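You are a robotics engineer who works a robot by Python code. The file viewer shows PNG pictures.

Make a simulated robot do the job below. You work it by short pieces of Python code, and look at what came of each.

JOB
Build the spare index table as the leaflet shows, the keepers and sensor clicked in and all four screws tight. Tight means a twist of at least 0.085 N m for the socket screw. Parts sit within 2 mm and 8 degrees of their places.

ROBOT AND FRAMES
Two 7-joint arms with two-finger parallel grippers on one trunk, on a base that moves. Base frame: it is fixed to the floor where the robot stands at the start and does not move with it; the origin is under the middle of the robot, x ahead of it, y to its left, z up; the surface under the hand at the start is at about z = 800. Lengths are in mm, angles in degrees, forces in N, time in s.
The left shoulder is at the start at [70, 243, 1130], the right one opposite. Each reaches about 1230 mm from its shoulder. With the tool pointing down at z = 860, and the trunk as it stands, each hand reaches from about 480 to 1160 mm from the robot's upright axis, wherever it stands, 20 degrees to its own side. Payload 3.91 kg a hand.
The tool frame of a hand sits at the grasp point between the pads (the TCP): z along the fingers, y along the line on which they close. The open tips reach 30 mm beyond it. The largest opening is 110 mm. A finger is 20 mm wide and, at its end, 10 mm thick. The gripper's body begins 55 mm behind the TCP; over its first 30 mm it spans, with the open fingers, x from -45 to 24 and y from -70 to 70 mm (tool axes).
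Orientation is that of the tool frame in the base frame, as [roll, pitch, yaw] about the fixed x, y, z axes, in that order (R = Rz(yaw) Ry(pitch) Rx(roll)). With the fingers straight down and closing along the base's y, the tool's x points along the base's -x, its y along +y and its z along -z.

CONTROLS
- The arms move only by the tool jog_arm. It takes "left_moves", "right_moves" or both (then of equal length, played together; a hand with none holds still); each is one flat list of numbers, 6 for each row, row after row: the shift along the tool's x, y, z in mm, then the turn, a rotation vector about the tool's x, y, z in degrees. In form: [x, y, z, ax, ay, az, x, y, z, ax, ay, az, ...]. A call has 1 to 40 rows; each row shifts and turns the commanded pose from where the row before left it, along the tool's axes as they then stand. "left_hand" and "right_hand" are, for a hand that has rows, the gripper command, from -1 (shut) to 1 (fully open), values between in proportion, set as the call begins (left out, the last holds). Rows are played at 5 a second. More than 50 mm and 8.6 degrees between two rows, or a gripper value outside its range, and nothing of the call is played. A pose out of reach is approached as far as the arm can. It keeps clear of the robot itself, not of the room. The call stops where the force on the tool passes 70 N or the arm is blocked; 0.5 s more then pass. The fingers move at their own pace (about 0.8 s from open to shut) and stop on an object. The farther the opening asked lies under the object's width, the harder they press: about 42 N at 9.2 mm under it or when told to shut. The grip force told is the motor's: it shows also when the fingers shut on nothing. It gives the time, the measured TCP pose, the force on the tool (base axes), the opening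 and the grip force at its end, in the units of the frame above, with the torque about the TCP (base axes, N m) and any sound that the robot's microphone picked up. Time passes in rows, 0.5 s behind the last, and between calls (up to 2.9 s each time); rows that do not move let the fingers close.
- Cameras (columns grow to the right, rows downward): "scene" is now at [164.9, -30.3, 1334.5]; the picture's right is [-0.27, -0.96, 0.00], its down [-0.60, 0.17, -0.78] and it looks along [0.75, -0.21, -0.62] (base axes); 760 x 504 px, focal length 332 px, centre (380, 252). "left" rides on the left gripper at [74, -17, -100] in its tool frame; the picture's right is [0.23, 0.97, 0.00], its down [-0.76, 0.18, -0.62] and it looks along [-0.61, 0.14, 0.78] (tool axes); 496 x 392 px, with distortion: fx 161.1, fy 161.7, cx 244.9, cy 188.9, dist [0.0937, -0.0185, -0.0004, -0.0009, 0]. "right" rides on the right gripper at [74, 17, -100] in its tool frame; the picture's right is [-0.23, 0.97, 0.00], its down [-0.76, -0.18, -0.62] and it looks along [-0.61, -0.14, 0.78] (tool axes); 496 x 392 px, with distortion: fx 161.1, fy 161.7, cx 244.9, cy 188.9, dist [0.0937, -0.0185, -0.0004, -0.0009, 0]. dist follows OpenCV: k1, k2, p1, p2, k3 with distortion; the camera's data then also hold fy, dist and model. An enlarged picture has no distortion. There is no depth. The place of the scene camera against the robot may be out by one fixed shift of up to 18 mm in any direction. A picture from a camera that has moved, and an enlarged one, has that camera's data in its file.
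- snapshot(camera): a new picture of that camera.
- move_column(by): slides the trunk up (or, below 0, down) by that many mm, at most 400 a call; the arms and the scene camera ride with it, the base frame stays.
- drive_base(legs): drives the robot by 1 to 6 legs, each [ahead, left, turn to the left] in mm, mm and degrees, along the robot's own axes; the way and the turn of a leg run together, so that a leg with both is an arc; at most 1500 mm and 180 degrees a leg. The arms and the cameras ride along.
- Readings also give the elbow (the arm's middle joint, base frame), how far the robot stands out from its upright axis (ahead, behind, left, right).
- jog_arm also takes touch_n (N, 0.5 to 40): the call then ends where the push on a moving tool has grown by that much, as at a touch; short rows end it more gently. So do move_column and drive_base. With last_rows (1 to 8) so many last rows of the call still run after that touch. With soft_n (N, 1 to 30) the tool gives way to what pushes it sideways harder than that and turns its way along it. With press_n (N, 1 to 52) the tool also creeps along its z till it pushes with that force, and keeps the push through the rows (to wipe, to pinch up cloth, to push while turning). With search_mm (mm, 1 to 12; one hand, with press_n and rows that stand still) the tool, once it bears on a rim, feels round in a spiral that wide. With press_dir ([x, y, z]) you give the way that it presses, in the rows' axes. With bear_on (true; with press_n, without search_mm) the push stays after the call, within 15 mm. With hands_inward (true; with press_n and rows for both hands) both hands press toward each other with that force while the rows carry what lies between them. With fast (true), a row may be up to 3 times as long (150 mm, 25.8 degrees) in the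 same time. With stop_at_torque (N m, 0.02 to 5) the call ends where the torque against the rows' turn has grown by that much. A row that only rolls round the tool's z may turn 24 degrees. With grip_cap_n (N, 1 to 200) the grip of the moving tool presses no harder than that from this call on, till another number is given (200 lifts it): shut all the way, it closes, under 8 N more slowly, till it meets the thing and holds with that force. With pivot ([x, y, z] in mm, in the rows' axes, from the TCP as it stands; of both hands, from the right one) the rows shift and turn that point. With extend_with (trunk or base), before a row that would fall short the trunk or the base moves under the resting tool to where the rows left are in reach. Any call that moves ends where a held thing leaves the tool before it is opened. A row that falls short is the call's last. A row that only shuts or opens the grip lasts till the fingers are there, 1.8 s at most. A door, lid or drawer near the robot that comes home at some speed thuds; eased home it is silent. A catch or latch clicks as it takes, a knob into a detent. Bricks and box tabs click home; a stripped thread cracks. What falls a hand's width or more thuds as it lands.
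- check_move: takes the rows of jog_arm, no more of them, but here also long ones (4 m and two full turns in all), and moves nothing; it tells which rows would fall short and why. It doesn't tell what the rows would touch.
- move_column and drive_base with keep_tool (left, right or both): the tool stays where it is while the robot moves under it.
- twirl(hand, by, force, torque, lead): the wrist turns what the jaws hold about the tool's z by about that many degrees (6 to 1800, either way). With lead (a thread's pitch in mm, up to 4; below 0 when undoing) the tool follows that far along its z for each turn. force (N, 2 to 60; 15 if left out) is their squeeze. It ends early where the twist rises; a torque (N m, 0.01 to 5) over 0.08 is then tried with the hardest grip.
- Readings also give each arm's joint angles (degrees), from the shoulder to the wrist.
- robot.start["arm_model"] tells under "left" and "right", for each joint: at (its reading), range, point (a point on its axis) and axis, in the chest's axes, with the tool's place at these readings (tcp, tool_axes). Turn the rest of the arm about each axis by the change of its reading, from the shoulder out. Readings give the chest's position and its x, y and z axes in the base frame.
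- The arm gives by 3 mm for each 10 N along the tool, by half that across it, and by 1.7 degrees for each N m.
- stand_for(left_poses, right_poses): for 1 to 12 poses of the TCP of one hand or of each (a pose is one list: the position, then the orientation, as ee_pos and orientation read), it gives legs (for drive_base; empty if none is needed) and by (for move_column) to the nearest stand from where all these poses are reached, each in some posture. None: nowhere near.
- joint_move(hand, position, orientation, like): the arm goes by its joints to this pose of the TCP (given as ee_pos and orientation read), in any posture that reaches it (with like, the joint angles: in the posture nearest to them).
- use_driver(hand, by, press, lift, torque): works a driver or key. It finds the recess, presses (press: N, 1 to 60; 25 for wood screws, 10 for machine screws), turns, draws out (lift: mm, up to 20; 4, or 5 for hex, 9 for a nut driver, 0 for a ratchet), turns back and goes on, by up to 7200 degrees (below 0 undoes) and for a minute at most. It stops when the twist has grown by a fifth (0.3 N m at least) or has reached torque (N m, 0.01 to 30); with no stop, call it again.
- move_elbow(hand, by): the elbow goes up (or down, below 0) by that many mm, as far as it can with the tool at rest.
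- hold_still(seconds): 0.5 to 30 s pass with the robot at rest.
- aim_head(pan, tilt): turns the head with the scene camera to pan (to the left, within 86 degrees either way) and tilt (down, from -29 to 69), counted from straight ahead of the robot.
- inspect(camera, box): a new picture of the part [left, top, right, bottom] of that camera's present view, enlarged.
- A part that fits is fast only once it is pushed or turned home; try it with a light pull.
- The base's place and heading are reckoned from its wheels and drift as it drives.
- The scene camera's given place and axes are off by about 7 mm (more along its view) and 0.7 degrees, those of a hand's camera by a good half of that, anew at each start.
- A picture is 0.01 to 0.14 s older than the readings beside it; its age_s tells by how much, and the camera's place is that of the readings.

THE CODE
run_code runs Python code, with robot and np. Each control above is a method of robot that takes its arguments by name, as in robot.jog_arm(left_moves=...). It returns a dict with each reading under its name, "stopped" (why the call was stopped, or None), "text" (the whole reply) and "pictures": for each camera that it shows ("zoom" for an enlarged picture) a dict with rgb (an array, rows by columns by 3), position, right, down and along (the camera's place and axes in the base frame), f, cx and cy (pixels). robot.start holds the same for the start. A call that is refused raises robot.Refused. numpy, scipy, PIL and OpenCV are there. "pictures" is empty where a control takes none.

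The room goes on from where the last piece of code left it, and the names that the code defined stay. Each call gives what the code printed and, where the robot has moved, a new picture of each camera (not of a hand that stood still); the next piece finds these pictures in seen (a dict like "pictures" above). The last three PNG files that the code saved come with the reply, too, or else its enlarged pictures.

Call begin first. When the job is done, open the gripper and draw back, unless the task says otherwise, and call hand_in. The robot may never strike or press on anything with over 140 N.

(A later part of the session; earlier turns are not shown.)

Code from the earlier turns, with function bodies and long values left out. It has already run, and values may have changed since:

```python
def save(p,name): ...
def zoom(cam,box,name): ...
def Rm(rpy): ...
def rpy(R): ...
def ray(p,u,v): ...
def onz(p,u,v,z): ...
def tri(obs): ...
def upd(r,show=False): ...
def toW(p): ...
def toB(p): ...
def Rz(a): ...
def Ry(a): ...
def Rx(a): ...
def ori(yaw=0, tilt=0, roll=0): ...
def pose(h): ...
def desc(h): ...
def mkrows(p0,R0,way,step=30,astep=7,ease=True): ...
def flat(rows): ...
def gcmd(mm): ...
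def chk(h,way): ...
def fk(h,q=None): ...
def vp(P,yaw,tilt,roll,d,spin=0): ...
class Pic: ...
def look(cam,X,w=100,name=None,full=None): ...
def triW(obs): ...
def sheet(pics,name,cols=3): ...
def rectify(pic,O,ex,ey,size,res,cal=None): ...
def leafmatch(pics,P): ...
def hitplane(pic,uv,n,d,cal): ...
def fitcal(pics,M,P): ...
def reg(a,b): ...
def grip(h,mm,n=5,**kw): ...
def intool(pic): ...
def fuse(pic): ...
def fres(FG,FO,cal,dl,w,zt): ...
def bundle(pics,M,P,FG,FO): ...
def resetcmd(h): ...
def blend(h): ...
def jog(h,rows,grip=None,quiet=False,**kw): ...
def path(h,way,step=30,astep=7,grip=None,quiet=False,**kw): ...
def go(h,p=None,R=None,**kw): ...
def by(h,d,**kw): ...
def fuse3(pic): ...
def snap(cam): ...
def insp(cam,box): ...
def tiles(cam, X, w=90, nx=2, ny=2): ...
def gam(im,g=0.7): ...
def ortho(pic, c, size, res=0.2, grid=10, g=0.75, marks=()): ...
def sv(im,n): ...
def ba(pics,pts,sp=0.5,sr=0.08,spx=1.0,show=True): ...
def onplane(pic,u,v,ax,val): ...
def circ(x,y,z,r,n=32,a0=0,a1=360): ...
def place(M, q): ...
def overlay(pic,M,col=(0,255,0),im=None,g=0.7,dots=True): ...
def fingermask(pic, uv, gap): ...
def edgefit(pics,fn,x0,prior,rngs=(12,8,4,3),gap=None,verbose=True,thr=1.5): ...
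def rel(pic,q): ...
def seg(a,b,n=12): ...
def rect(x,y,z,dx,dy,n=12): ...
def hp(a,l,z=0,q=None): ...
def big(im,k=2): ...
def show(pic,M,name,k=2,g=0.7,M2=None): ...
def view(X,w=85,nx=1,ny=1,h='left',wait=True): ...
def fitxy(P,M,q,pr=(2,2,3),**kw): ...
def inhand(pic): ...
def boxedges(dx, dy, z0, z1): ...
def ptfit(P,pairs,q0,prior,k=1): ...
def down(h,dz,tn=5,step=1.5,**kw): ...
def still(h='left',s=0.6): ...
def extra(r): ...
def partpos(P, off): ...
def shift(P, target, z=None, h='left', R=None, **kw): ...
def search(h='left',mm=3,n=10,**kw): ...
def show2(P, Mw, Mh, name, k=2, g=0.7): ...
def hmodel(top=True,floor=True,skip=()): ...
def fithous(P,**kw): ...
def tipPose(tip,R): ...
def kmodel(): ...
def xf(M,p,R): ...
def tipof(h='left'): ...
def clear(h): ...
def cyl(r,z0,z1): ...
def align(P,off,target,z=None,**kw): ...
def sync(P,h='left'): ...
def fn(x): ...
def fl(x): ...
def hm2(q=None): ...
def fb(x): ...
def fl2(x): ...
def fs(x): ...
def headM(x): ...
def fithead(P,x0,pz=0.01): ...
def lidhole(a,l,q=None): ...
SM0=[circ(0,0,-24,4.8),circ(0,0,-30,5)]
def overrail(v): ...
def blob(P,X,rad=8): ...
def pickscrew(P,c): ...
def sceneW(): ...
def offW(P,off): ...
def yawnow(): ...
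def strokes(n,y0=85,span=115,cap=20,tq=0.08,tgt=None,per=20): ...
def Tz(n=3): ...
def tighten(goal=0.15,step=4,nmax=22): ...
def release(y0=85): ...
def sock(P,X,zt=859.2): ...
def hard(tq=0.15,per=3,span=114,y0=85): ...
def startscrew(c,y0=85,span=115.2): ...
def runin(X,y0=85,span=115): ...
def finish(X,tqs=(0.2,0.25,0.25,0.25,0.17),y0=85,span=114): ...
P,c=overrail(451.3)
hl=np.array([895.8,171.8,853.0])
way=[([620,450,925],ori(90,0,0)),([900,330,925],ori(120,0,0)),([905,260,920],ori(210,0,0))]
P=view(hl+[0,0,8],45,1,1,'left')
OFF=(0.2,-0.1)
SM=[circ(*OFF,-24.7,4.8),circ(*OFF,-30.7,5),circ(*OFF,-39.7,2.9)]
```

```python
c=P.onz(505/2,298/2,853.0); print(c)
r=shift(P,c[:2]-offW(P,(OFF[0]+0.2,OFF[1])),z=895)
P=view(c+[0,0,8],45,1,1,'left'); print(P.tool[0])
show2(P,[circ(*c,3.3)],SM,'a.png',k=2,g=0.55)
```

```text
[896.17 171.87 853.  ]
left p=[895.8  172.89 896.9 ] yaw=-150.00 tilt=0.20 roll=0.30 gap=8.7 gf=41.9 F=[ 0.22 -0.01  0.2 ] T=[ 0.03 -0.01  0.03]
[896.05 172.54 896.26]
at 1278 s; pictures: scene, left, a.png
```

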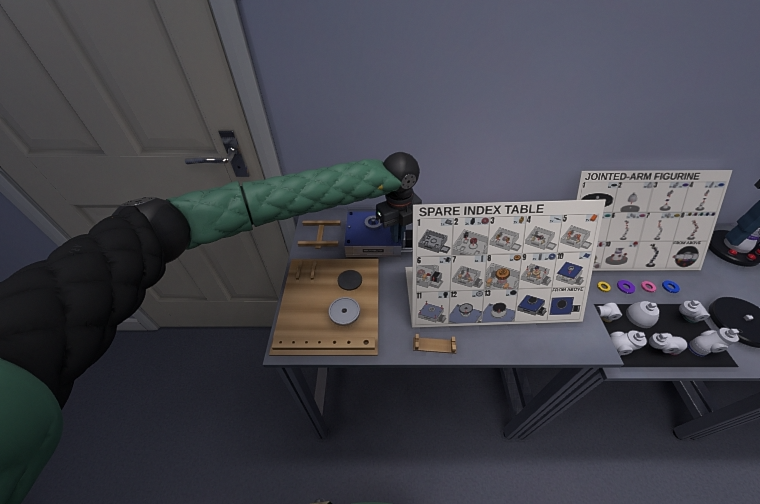

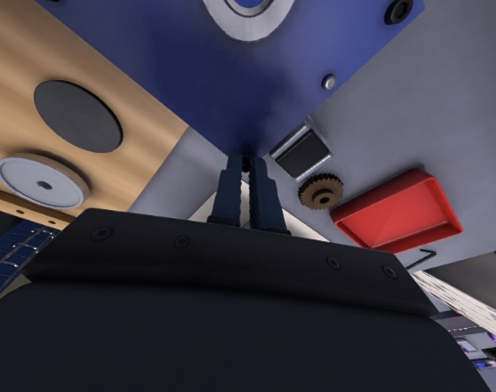

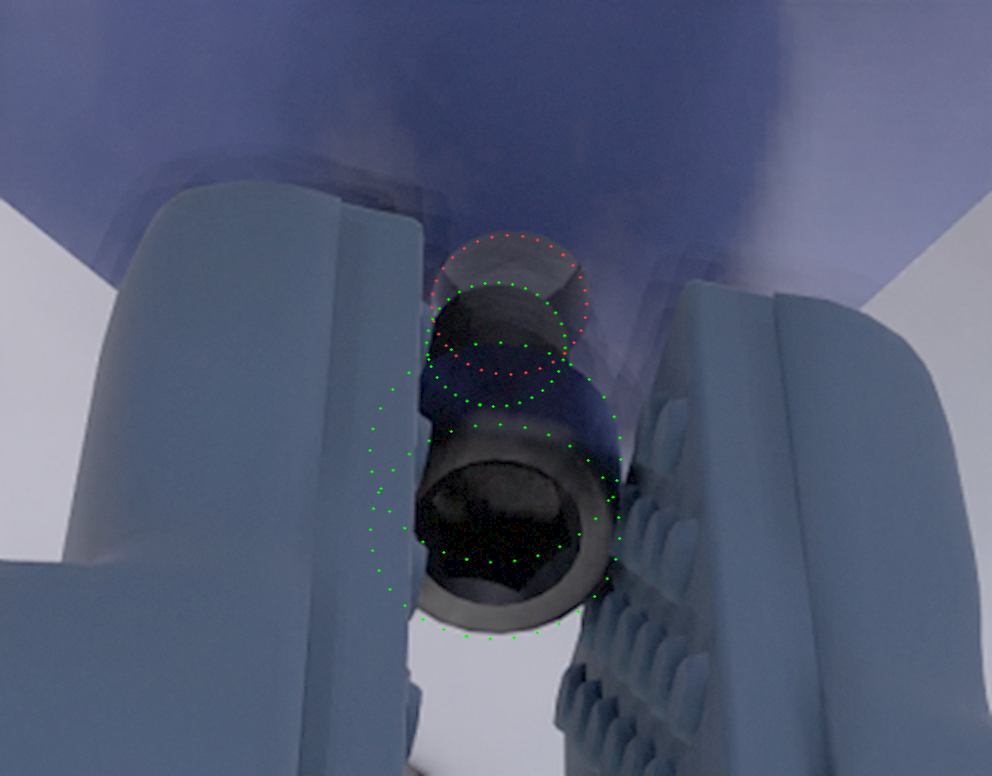

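```python
d=offW(P,(-0.3,0.35)); r=by('left',[d[0],d[1],-1.5])
P0,P1=startscrew(c,y0=210)
```

```text
left p=[895.54 173.76 893.5 ] yaw=-150.00 tilt=0.20 roll=0.20 gap=8.7 gf=41.6 F=[ 0.24 -0.55 -0.1 ] T=[-0.01 -0.   -0.01]
  >> stopped in row 10 (left hand): the force on the tool changed by as much as was asked; the commanded pose now lies on the row's line, as far along as the tool got | 
left p=[896.45 173.18 887.9 ] yaw=-150.00 tilt=0.30 roll=0.20 gap=8.7 gf=42.0 F=[-1.11 -0.7   0.5 ] T=[ 0.02  0.02 -0.02]
[896.87 172.49 887.97]
left p=[896.72 173.3  887.6 ] yaw=94.80 tilt=0.10 roll=0.20 gap=8.7 gf=41.8 F=[-1.56  0.08  3.2 ] T=[-0.02  0.02  0.01]
left p=[896.9  173.38 888.1 ] yaw=94.80 tilt=0.10 roll=0.20 gap=17.6 gf=0.1 F=[ 1.1  -0.28  1.1 ] T=[-0.04 -0.01 -0.03]
[896.51 172.33 888.52]
left p=[896.74 172.   885.8 ] yaw=-149.60 tilt=0.40 roll=0.00 gap=17.6 gf=0.0 F=[-0.59 -0.15  0.3 ] T=[ 0.   -0.01  0.04]
[896.72 172.82 886.44]
at 1288 s; pictures: scene, left, a.png, b.png
```

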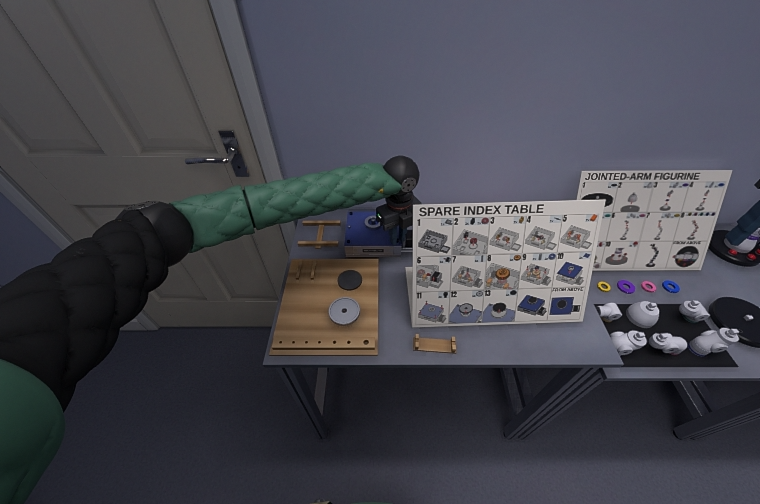

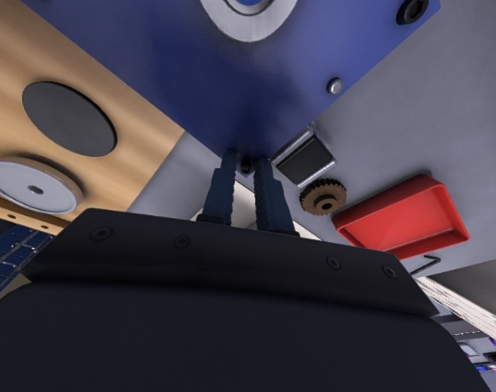

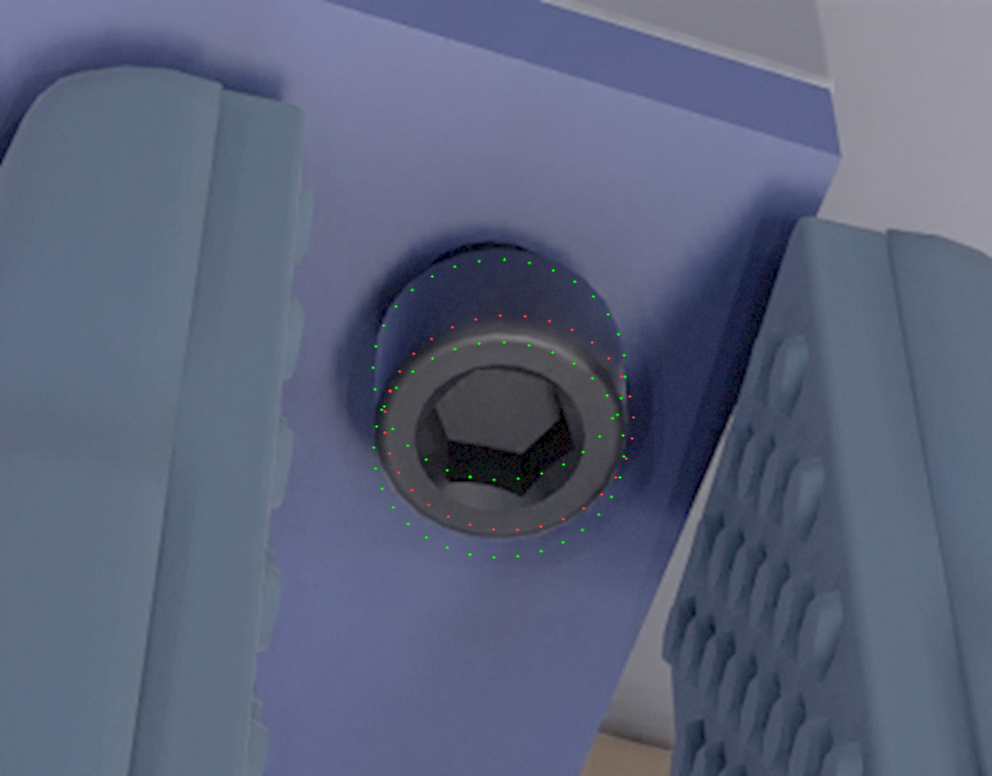

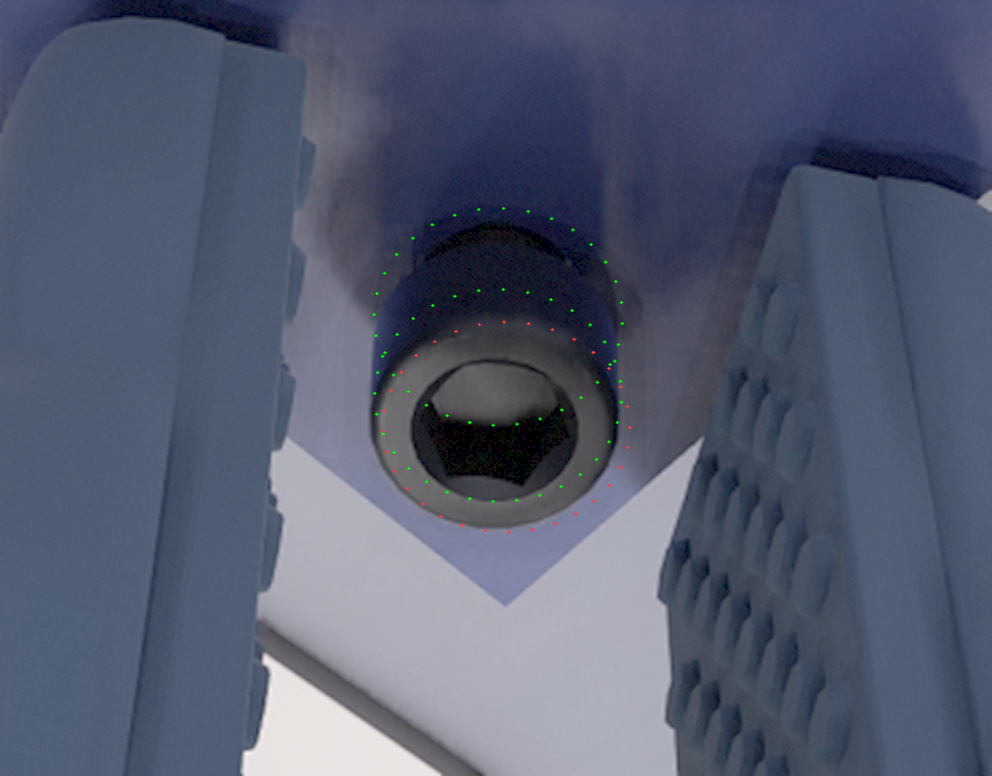

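```python
X,_=triW([(P0,501/2,436/2),(P1,495/2,428/2)]); print(X)
def runin(X,y0=85,span=115):
    tot=0
    for b in range(8):
        P=view([X[0],X[1],860],45,1,1,'left')
        zt=max(884.6,887.0-tot/360)
        cl=clear('left')
        e=np.array([X[0],X[1],zt])-P.tool[0]; print('err',e,cl)
        if min(cl[0][1][0],cl[0][2][0])<68: print('too near'); break
        if np.abs(e).max()>0.5: jog('left',[list(P.tool[1].T@(0.8*e))+[0,0,0]],None,quiet=True)
        t,st=strokes(2,y0=y0,span=span); tot+=t
        if st: break
    print('TOTAL',tot)
    P=view([X[0],X[1],858],45,1,1,'left'); print(P.tool[0])
    show2(P,[circ(X[0],X[1],859.2,4.8)],SM0,'a.png',k=2,g=0.5)
    return P
X4=np.array([896.4,172.2,863])
P=runin(X4,y0=210)
```

```text
[896.19 172.32 863.55]
err [-0.36 -0.65  0.56] ([(487, 1.0), (82, 0.98), (82, 0.05)], array([ 647.,  611., 1128.]), array([ 889.,  175., 1083.]))
0 turn 115 p=[897.05 172.79 886.  ] yaw=94.90 tilt=0.20 roll=0.10 gap=9.2 gf=23.1 F=[-1.11  3.55  0.9 ] T=[ 0.1  -0.05 -0.01] 
1 turn 115 p=[894.53 172.56 885.5 ] yaw=95.20 tilt=0.20 roll=0.20 gap=9.0 gf=25.9 F=[-0.02  4.79 -0.2 ] T=[ 0.09  0.   -0.04] 
total 229.89999999999998
err [ 0.45 -0.21  1.17] ([(487, 1.0), (81, 0.98), (81, 0.06)], array([ 646.,  610., 1125.]), array([ 888.,  175., 1084.]))
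0 turn 115 p=[896.07 172.79 885.8 ] yaw=95.10 tilt=0.20 roll=0.20 gap=8.6 gf=24.1 F=[-0.73  3.17  0.3 ] T=[ 0.1   0.03 -0.02] 
1 turn 115 p=[896.37 172.6  887.  ] yaw=94.70 tilt=-0.20 roll=0.30 gap=8.4 gf=22.8 F=[-0.51  2.18  0.4 ] T=[ 0.04 -0.   -0.04] 
total 230.20000000000002
err [-0.67  0.79 -1.59] ([(486, 1.0), (81, 0.98), (81, 0.07)], array([ 648.,  609., 1130.]), array([ 889.,  173., 1086.]))
0 turn 115 p=[895.82 173.12 887.1 ] yaw=95.20 tilt=-0.40 roll=-0.20 gap=8.6 gf=23.0 F=[ 2.27 -1.19 -0.3 ] T=[-0.07 -0.02 -0.02] 
1 turn 115 p=[896.41 173.27 887.3 ] yaw=94.60 tilt=0.10 roll=0.10 gap=8.7 gf=24.2 F=[-0.54 -0.02 -0.1 ] T=[ 0.   -0.03  0.01] 
total 230.2
err [ 1.2  -0.22 -1.02] ([(487, 1.0), (81, 0.98), (80, 0.06)], array([ 647.,  610., 1129.]), array([ 888.,  174., 1084.]))
0 turn 115 p=[896.2  172.74 884.9 ] yaw=94.70 tilt=-0.00 roll=0.30 gap=8.4 gf=24.6 F=[-1.42  0.25 -0.1 ] T=[-0.02  0.07  0.03] 
1 turn 115 p=[896.91 171.85 885.5 ] yaw=94.70 tilt=-0.00 roll=0.20 gap=8.9 gf=25.0 F=[-3.38 -1.26  0.1 ] T=[0.01 0.1  0.  ] 
total 230.60000000000002
err [-0.32  0.25 -0.65] ([(487, 1.0), (81, 0.98), (81, 0.05)], array([ 648.,  610., 1130.]), array([ 889.,  174., 1083.]))
0 turn 116 p=[895.53 172.01 883.7 ] yaw=94.40 tilt=0.20 roll=0.30 gap=8.6 gf=25.0 F=[-0.63 -0.06  0.  ] T=[-0.01 -0.02 -0.01] 
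1 turn 115 p=[896.77 172.44 885.2 ] yaw=95.00 tilt=0.00 roll=0.30 gap=8.8 gf=24.7 F=[ 0.02  0.45 -0.5 ] T=[ 0.   -0.01 -0.01] 
total 230.59999999999997
err [-0.05  0.25 -0.6 ] ([(486, 1.0), (82, 0.98), (82, 0.06)], array([ 649.,  609., 1130.]), array([ 890.,  173., 1083.]))
0 turn 115 p=[897.14 172.83 885.2 ] yaw=94.60 tilt=-0.10 roll=0.30 gap=8.8 gf=24.7 F=[-0.38 -0.38 -0.2 ] T=[-0.02  0.04 -0.04] 
  >> stopped in row 6 (left hand): the torque grew by the amount asked; the commanded pose is now the measured one | 
1 turn 74 p=[897.28 172.77 885.1 ] yaw=136.30 tilt=0.10 roll=0.30 gap=8.9 gf=25.1 F=[ 0.58 -0.07 -0.2 ] T=[ 0.02 -0.05 -0.04] STOP
stopped in row 6 (left hand): the torque grew by the amount asked; the commanded pose is now the measured one
total 189.09999999999997
TOTAL 1340.6
[897.4  172.6  884.44]
at 1352 s; pictures: scene, a.png
```

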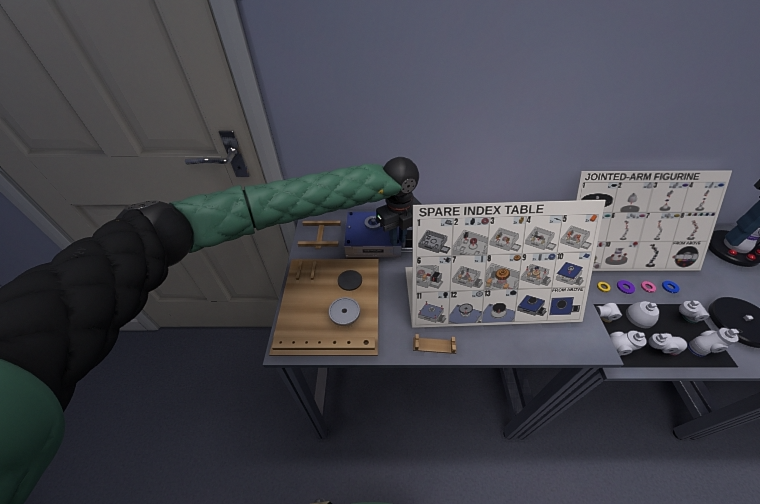

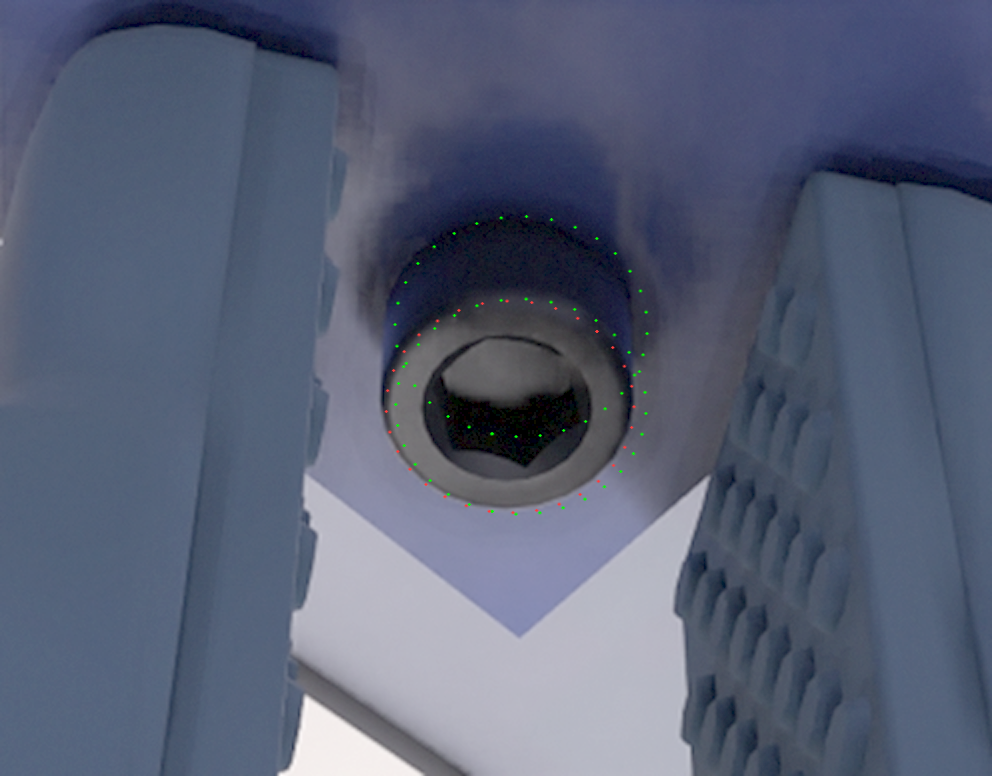

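```python
X4=np.array([896.6,172.4,859])
P=finish(X4,y0=210)
```

```text
>> stopped in row 28 (left hand): the torque grew by the amount asked; the commanded pose is now the measured one | 
tq 0.2 turned 78 p=[896.97 172.97 885.1 ] yaw=132.50 tilt=-0.00 roll=0.40 gap=8.3 gf=41.7 F=[ 0.94 -0.9   1.9 ] T=[-0.07  0.04 -0.01] | stopped in row 28 (left hand): the torque grew by the amount asked; the commanded pose is now the measured one None
tq 0.25 turned 114 p=[896.42 172.73 884.2 ] yaw=96.40 tilt=-0.50 roll=0.50 gap=8.7 gf=41.9 F=[-3.1  -1.14  0.1 ] T=[0.   0.09 0.1 ] | None None
tq 0.25 turned 114 p=[896.32 172.47 883.5 ] yaw=96.50 tilt=-0.10 roll=0.20 gap=8.7 gf=42.6 F=[-2.11  3.33  0.1 ] T=[0.05 0.04 0.14] | None None
tq 0.25 turned 113 p=[896.41 173.27 884.6 ] yaw=96.50 tilt=-0.00 roll=0.10 gap=8.6 gf=42.2 F=[0.74 1.31 0.1 ] T=[-0.    0.01  0.15] | None None
  >> stopped in row 17 (left hand): the torque grew by the amount asked; the commanded pose is now the measured one | 
tq 0.17 turned 48 p=[895.35 172.69 883.3 ] yaw=162.00 tilt=0.40 roll=0.30 gap=8.8 gf=42.1 F=[ 0.49  0.87 -0.3 ] T=[ 0.01 -0.04  0.03] | stopped in row 17 (left hand): the torque grew by the amount asked; the commanded pose is now the measured one None
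at 1425 s; pictures: scene, a.png
```

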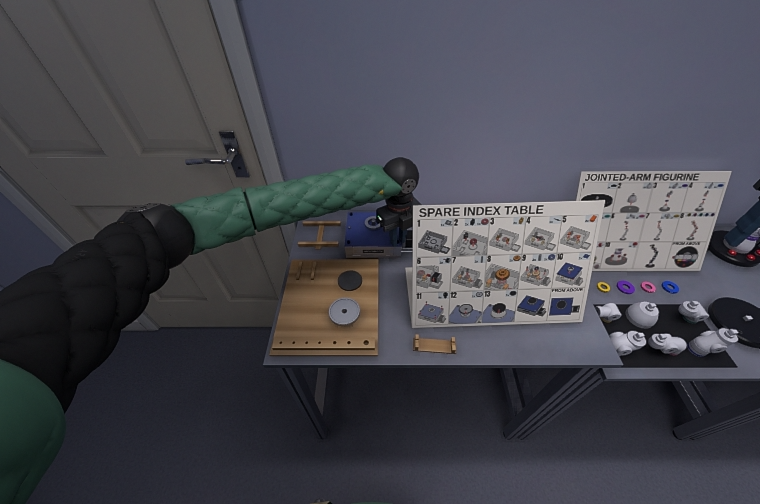

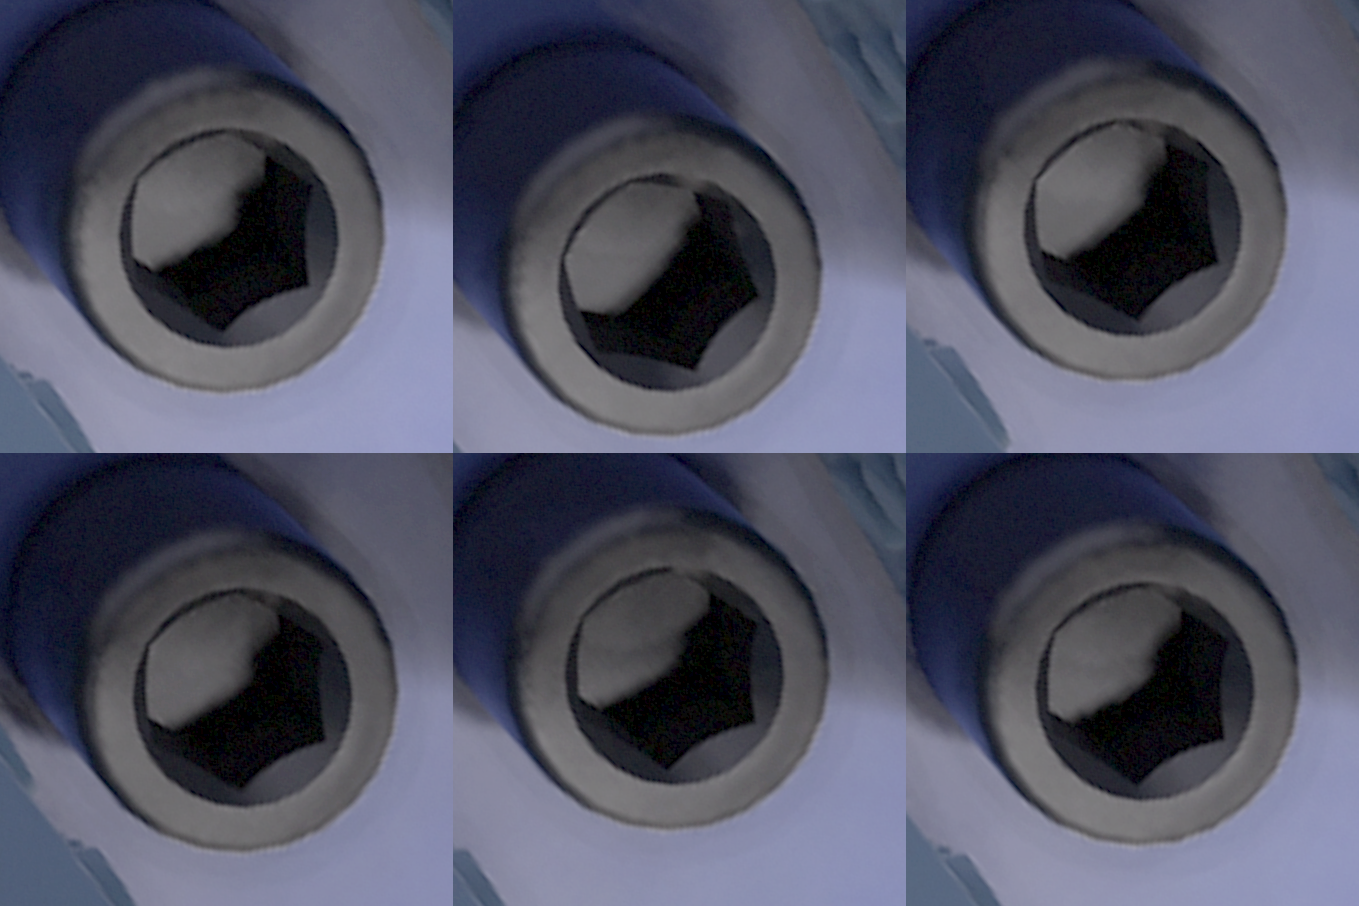

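```python
r=by('left',[0,0,30],step=8)
r=path('left',[([900,260,915],ori(180,0,0)),([897,311,905],ori(120,0,0))])
P=view([897,311,858],35,1,1,'left'); print(P.tool[0])
show2(P,[circ(897.0,311.0,859.2,4.8)],[circ(0,0,-30,1)],'b.png',k=2,g=0.5)
```

```text
left p=[895.96 173.29 912.6 ] yaw=-150.00 tilt=0.60 roll=0.20 gap=16.6 gf=0.1 F=[-0.05  0.85 -0.4 ] T=[-0.02  0.    0.  ]
left p=[897.43 310.56 906.8 ] yaw=120.00 tilt=-0.00 roll=0.10 gap=16.6 gf=0.2 F=[ 0.03 -0.31  0.4 ] T=[-0.    0.01  0.02]
[897.13 310.77 906.59]
at 1430 s; pictures: scene, left, b.png
```

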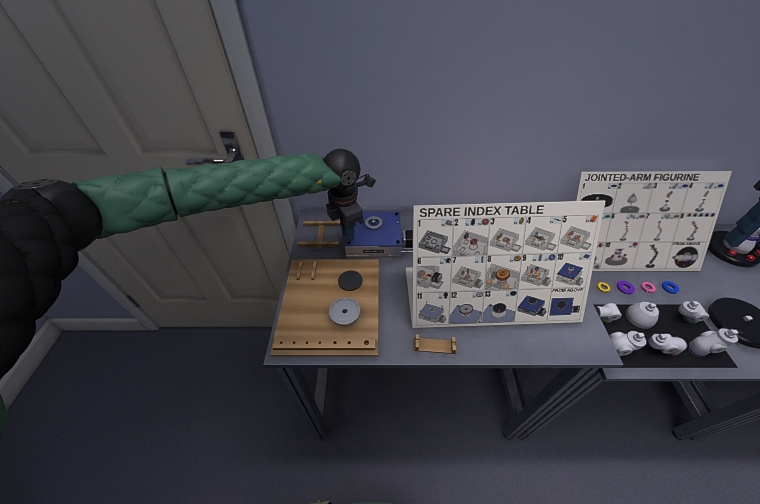

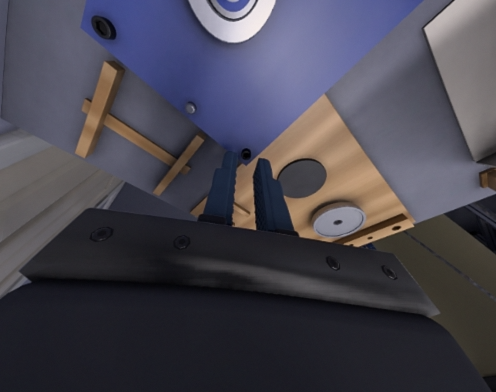

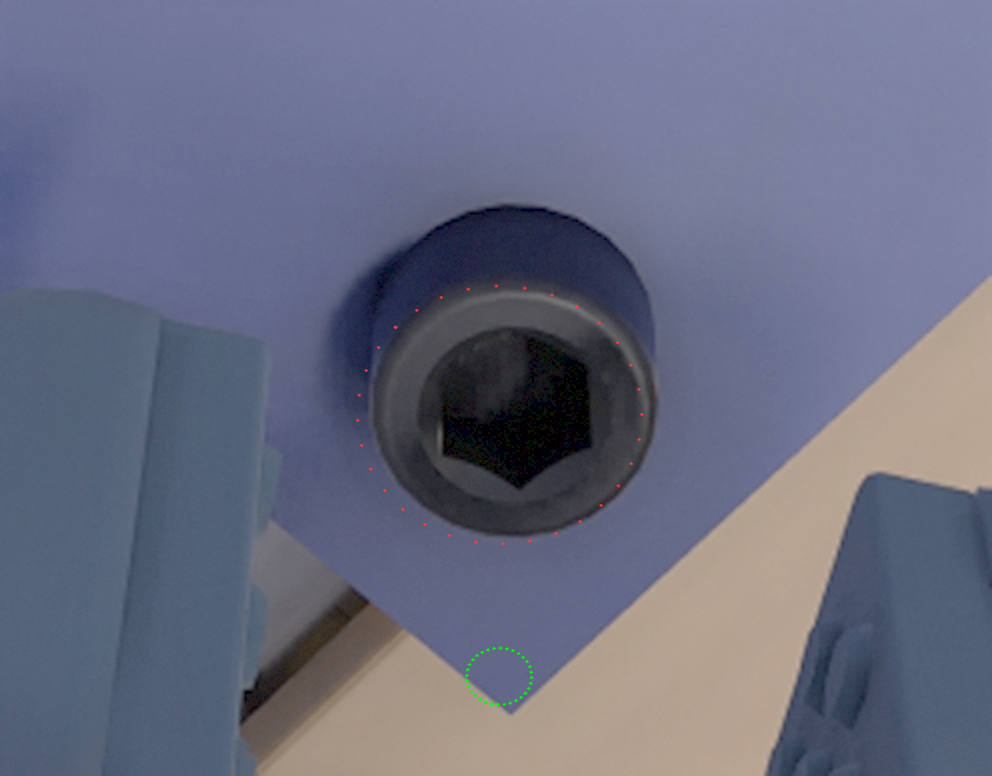

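```python
X1=P.onz(514/2,412/2,859.2); print(X1)
r=shift(P,X1[:2],z=887,step=4)
r=down('left',2.3,tn=4,step=0.8)
P=finish(X1,tqs=(0.25,0.25,0.25,0.25,0.17),y0=120)
```

```text
[896.74 310.52 859.2 ]
left p=[895.9  309.56 888.3 ] yaw=120.00 tilt=0.20 roll=-0.00 gap=16.6 gf=0.0 F=[ 0.14 -0.81  0.3 ] T=[ 0.   -0.01 -0.01]
left p=[896.02 310.27 886.9 ] yaw=120.00 tilt=0.20 roll=-0.10 gap=16.6 gf=0.0 F=[-0.14 -0.17 -0.4 ] T=[ 0.   -0.01  0.04]
tq 0.25 turned 114 p=[896.24 310.04 885.1 ] yaw=6.10 tilt=0.10 roll=0.20 gap=8.3 gf=41.7 F=[-1.05 -0.35  1.6 ] T=[ 0.01 -0.02  0.07] | None None
tq 0.25 turned 114 p=[896.18 309.91 883.7 ] yaw=6.00 tilt=0.20 roll=0.30 gap=8.5 gf=42.2 F=[ 0.4  -0.92  1.5 ] T=[-0.08  0.01  0.02] | None None
tq 0.25 turned 114 p=[898.5  310.59 883.5 ] yaw=6.00 tilt=0.10 roll=0.30 gap=8.2 gf=42.5 F=[ 2.97 -0.56  1.1 ] T=[-0.04 -0.05  0.07] | None None
tq 0.25 turned 114 p=[896.75 311.35 883.1 ] yaw=6.10 tilt=0.20 roll=0.30 gap=8.6 gf=41.5 F=[0.54 1.   1.7 ] T=[-0.04  0.02  0.03] | None None
  >> stopped in row 10 (left hand): the torque grew by the amount asked; the commanded pose is now the measured one | 
tq 0.17 turned 24 p=[895.35 312.05 884.2 ] yaw=95.50 tilt=0.20 roll=-0.00 gap=8.6 gf=42.2 F=[-0.58 -0.91  1.5 ] T=[ 0.01  0.03 -0.1 ] | stopped in row 10 (left hand): the torque grew by the amount asked; the commanded pose is now the measured one None
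at 1504 s; pictures: scene, left, a.png
```

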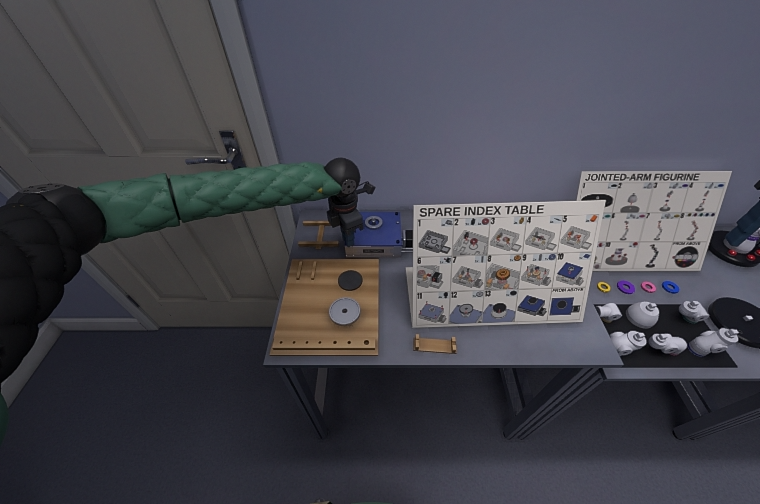

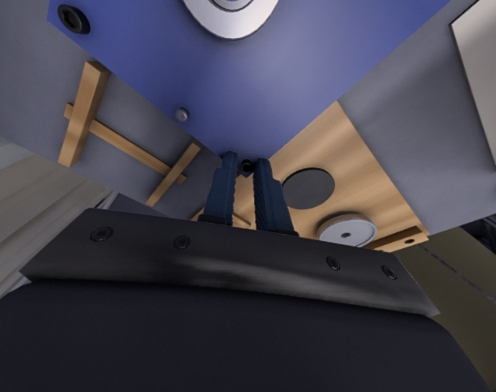

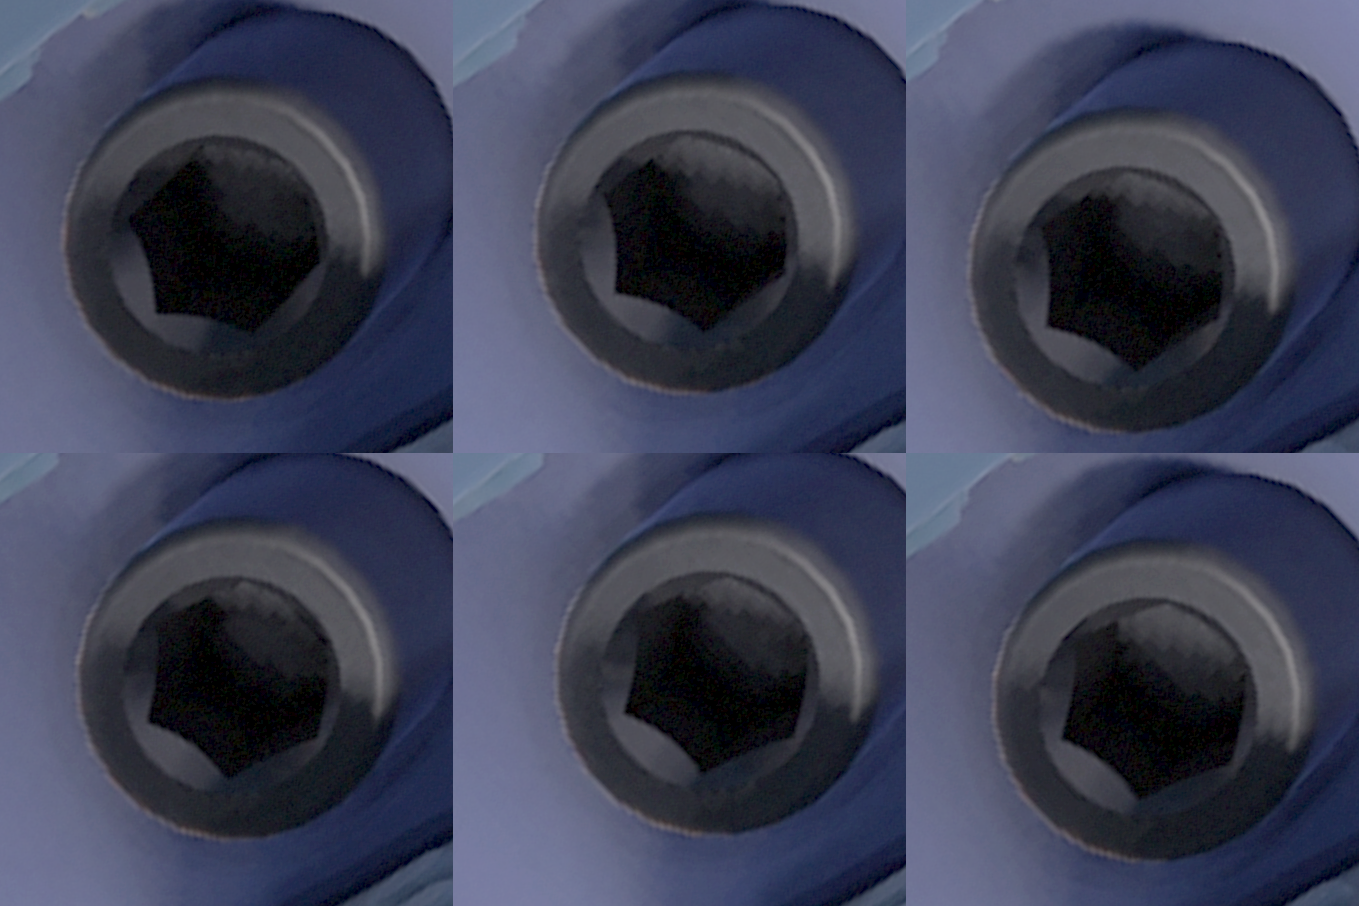

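```python
r=by('left',[0,0,35],step=8)
r=path('left',[([800,350,920],ori(90,0,0)),([691,335,900],ori(90,0,0))],grip=gcmd(94))
Pa=view([691,309.5,822],130,2,2,'left'); print(Pa.tool[0])
r=go('left',[691,309.5,880],ori(90,0,0))
Pb=view([691,309.5,822],130,2,2,'left'); print(Pb.tool[0])
def fd(x): return [circ(x[0],x[1],x[2],x[3],64),circ(x[0],x[1],x[2]-x[5],x[4],32)]
show(Pa,fd([691,309.5,825,38,6,2]),'a.png',k=1.5)
show(Pb,fd([691,309.5,825,38,6,2]),'b.png',k=1.5)
```

```text
left p=[895.86 311.4  918.4 ] yaw=120.00 tilt=-0.10 roll=-0.40 gap=17.0 gf=0.0 F=[ 0.07 -0.41  0.  ] T=[0.03 0.01 0.  ]
left p=[692.35 335.11 903.1 ] yaw=90.20 tilt=-0.10 roll=-0.00 gap=94.4 gf=0.0 F=[-0.14 -0.17 -0.1 ] T=[-0.   -0.02  0.  ]
[692.17 335.1  903.32]
left p=[691.78 309.43 880.3 ] yaw=90.20 tilt=-0.10 roll=0.10 gap=94.4 gf=0.2 F=[ 0.34 -0.29 -0.1 ] T=[ 0.01 -0.03 -0.01]
[691.36 309.32 879.85]
at 1510 s; pictures: scene, left, a.png, b.png
```

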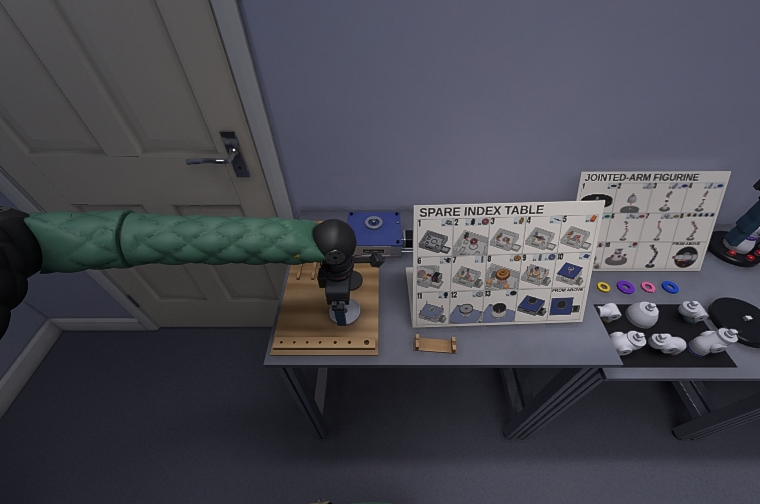

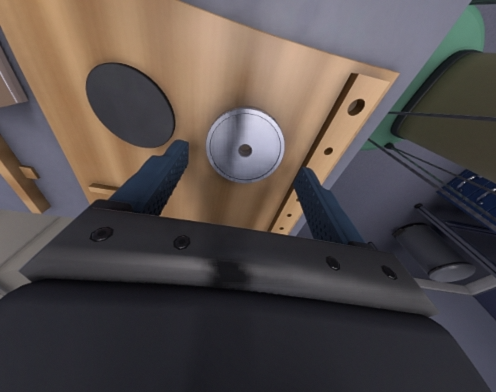

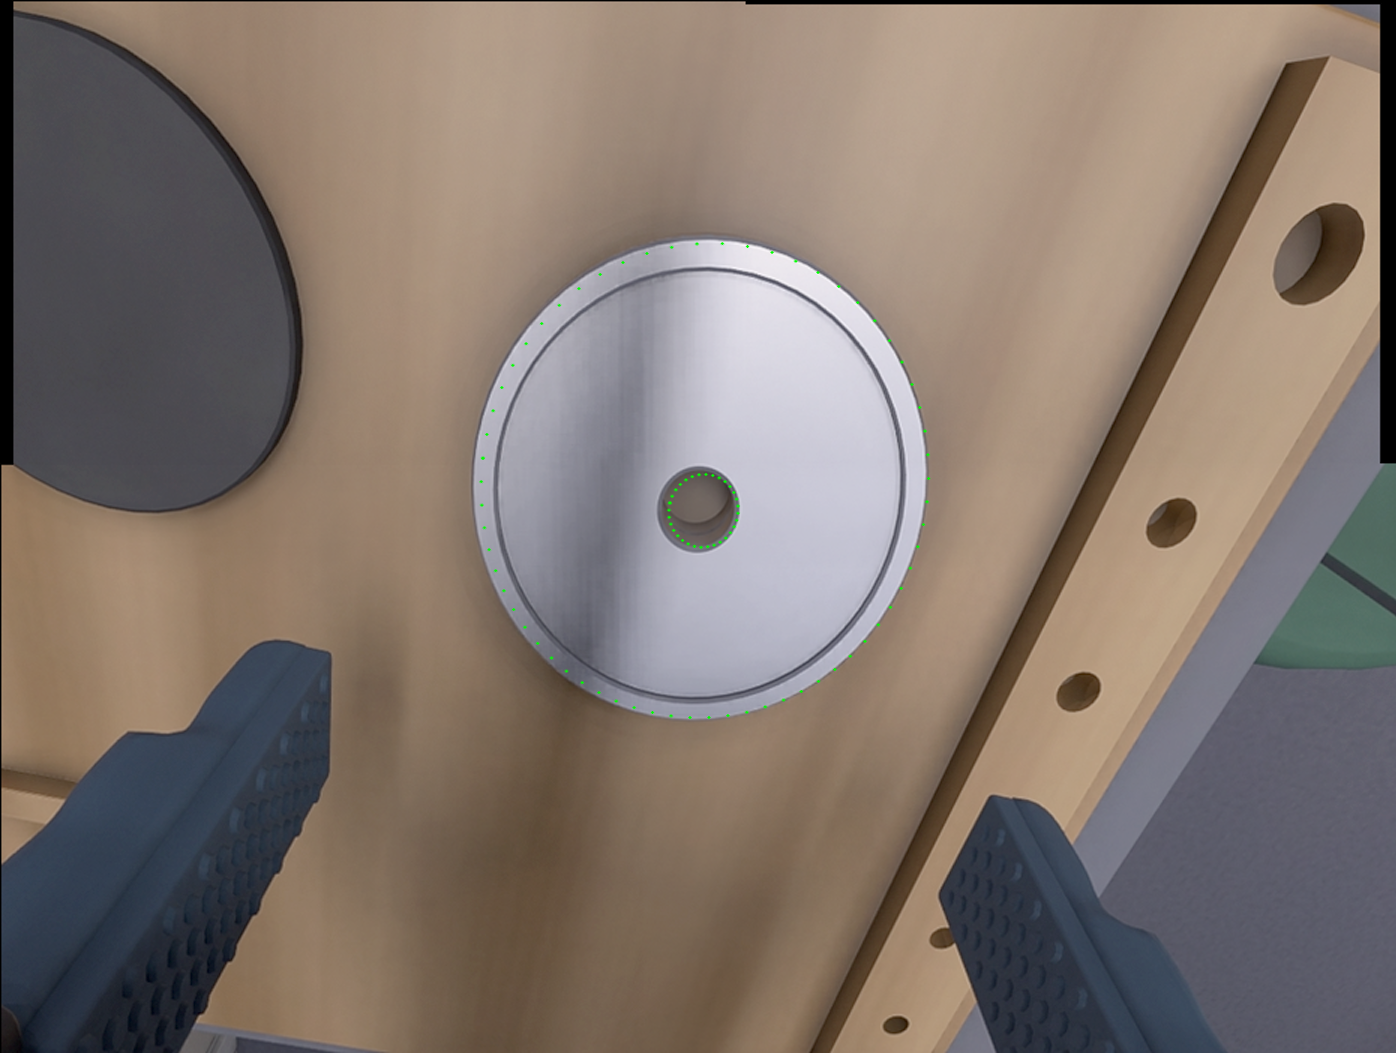

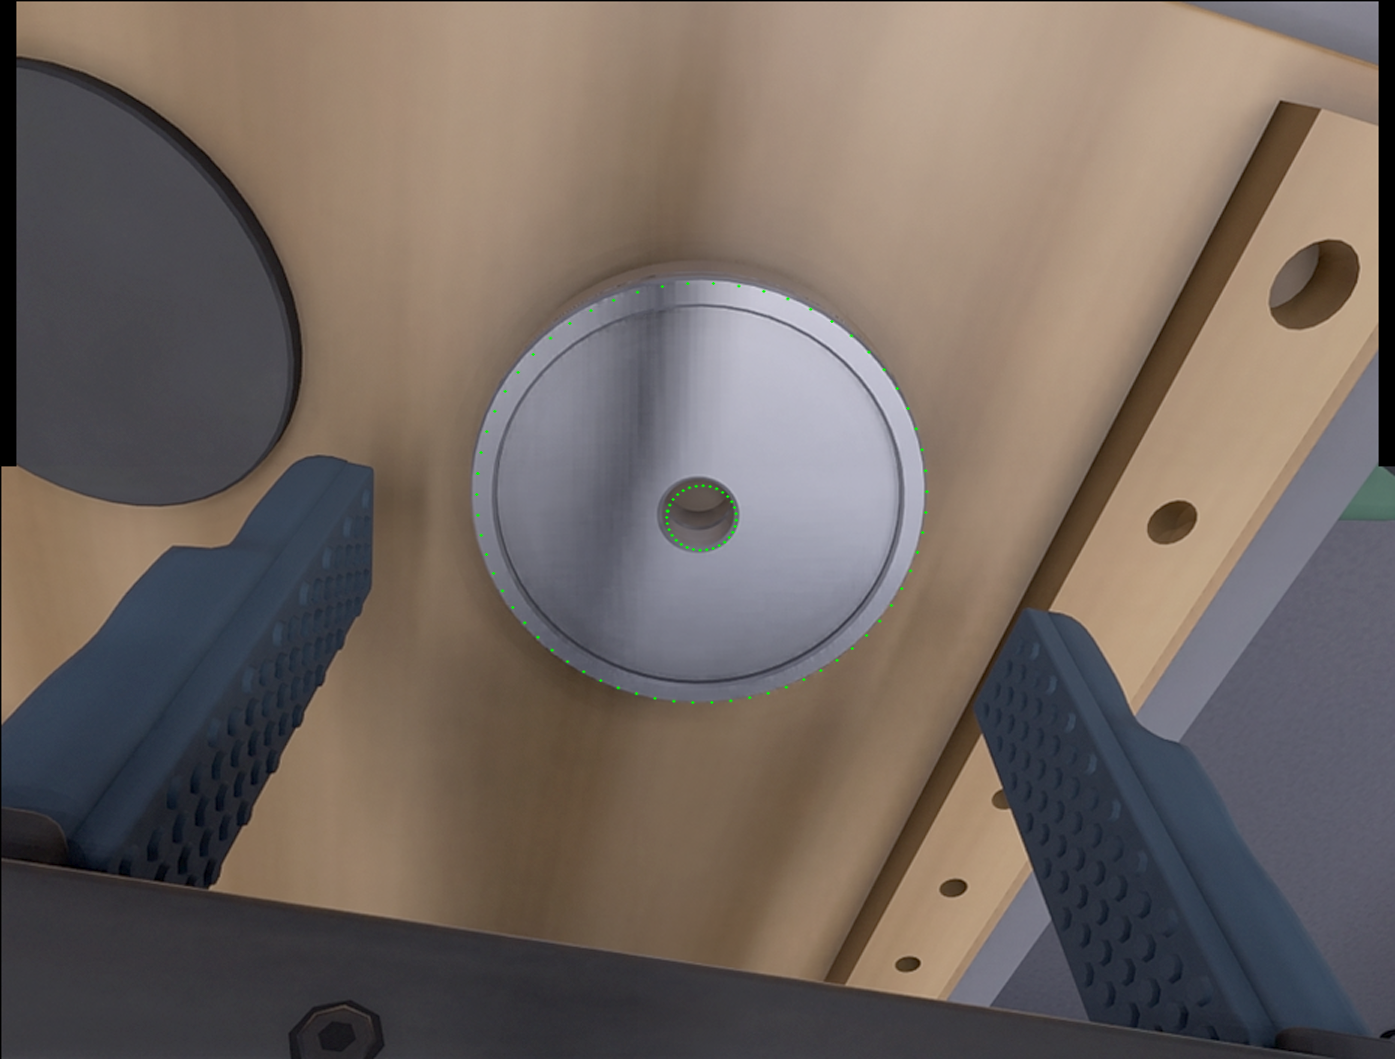

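```python
def fd(x): return [circ(x[0],x[1],x[2],x[3],64),circ(x[0],x[1],x[2],x[6],64),circ(x[0],x[1],x[2]-x[5],x[4],32)]
DX=edgefit([Pa,Pb],fd,[691.6,309.2,825,38.5,7,2,34.9],[2,2,3,1,1,1,1],rngs=(6,4,3,2))
show(Pb,fd(DX),'a.png',k=2)
z=robot.inspect(camera='scene',box=[320,290,370,330])['pictures']['zoom']['rgb']
sv(gam(z,0.7),'b.png')
```

```text
fit [691.65 309.96 823.68  38.64   7.16   2.37  35.31] n 309 of 320 med|r| 0.34 in1px 0.92
at 1510 s; pictures: a.png, b.png
```

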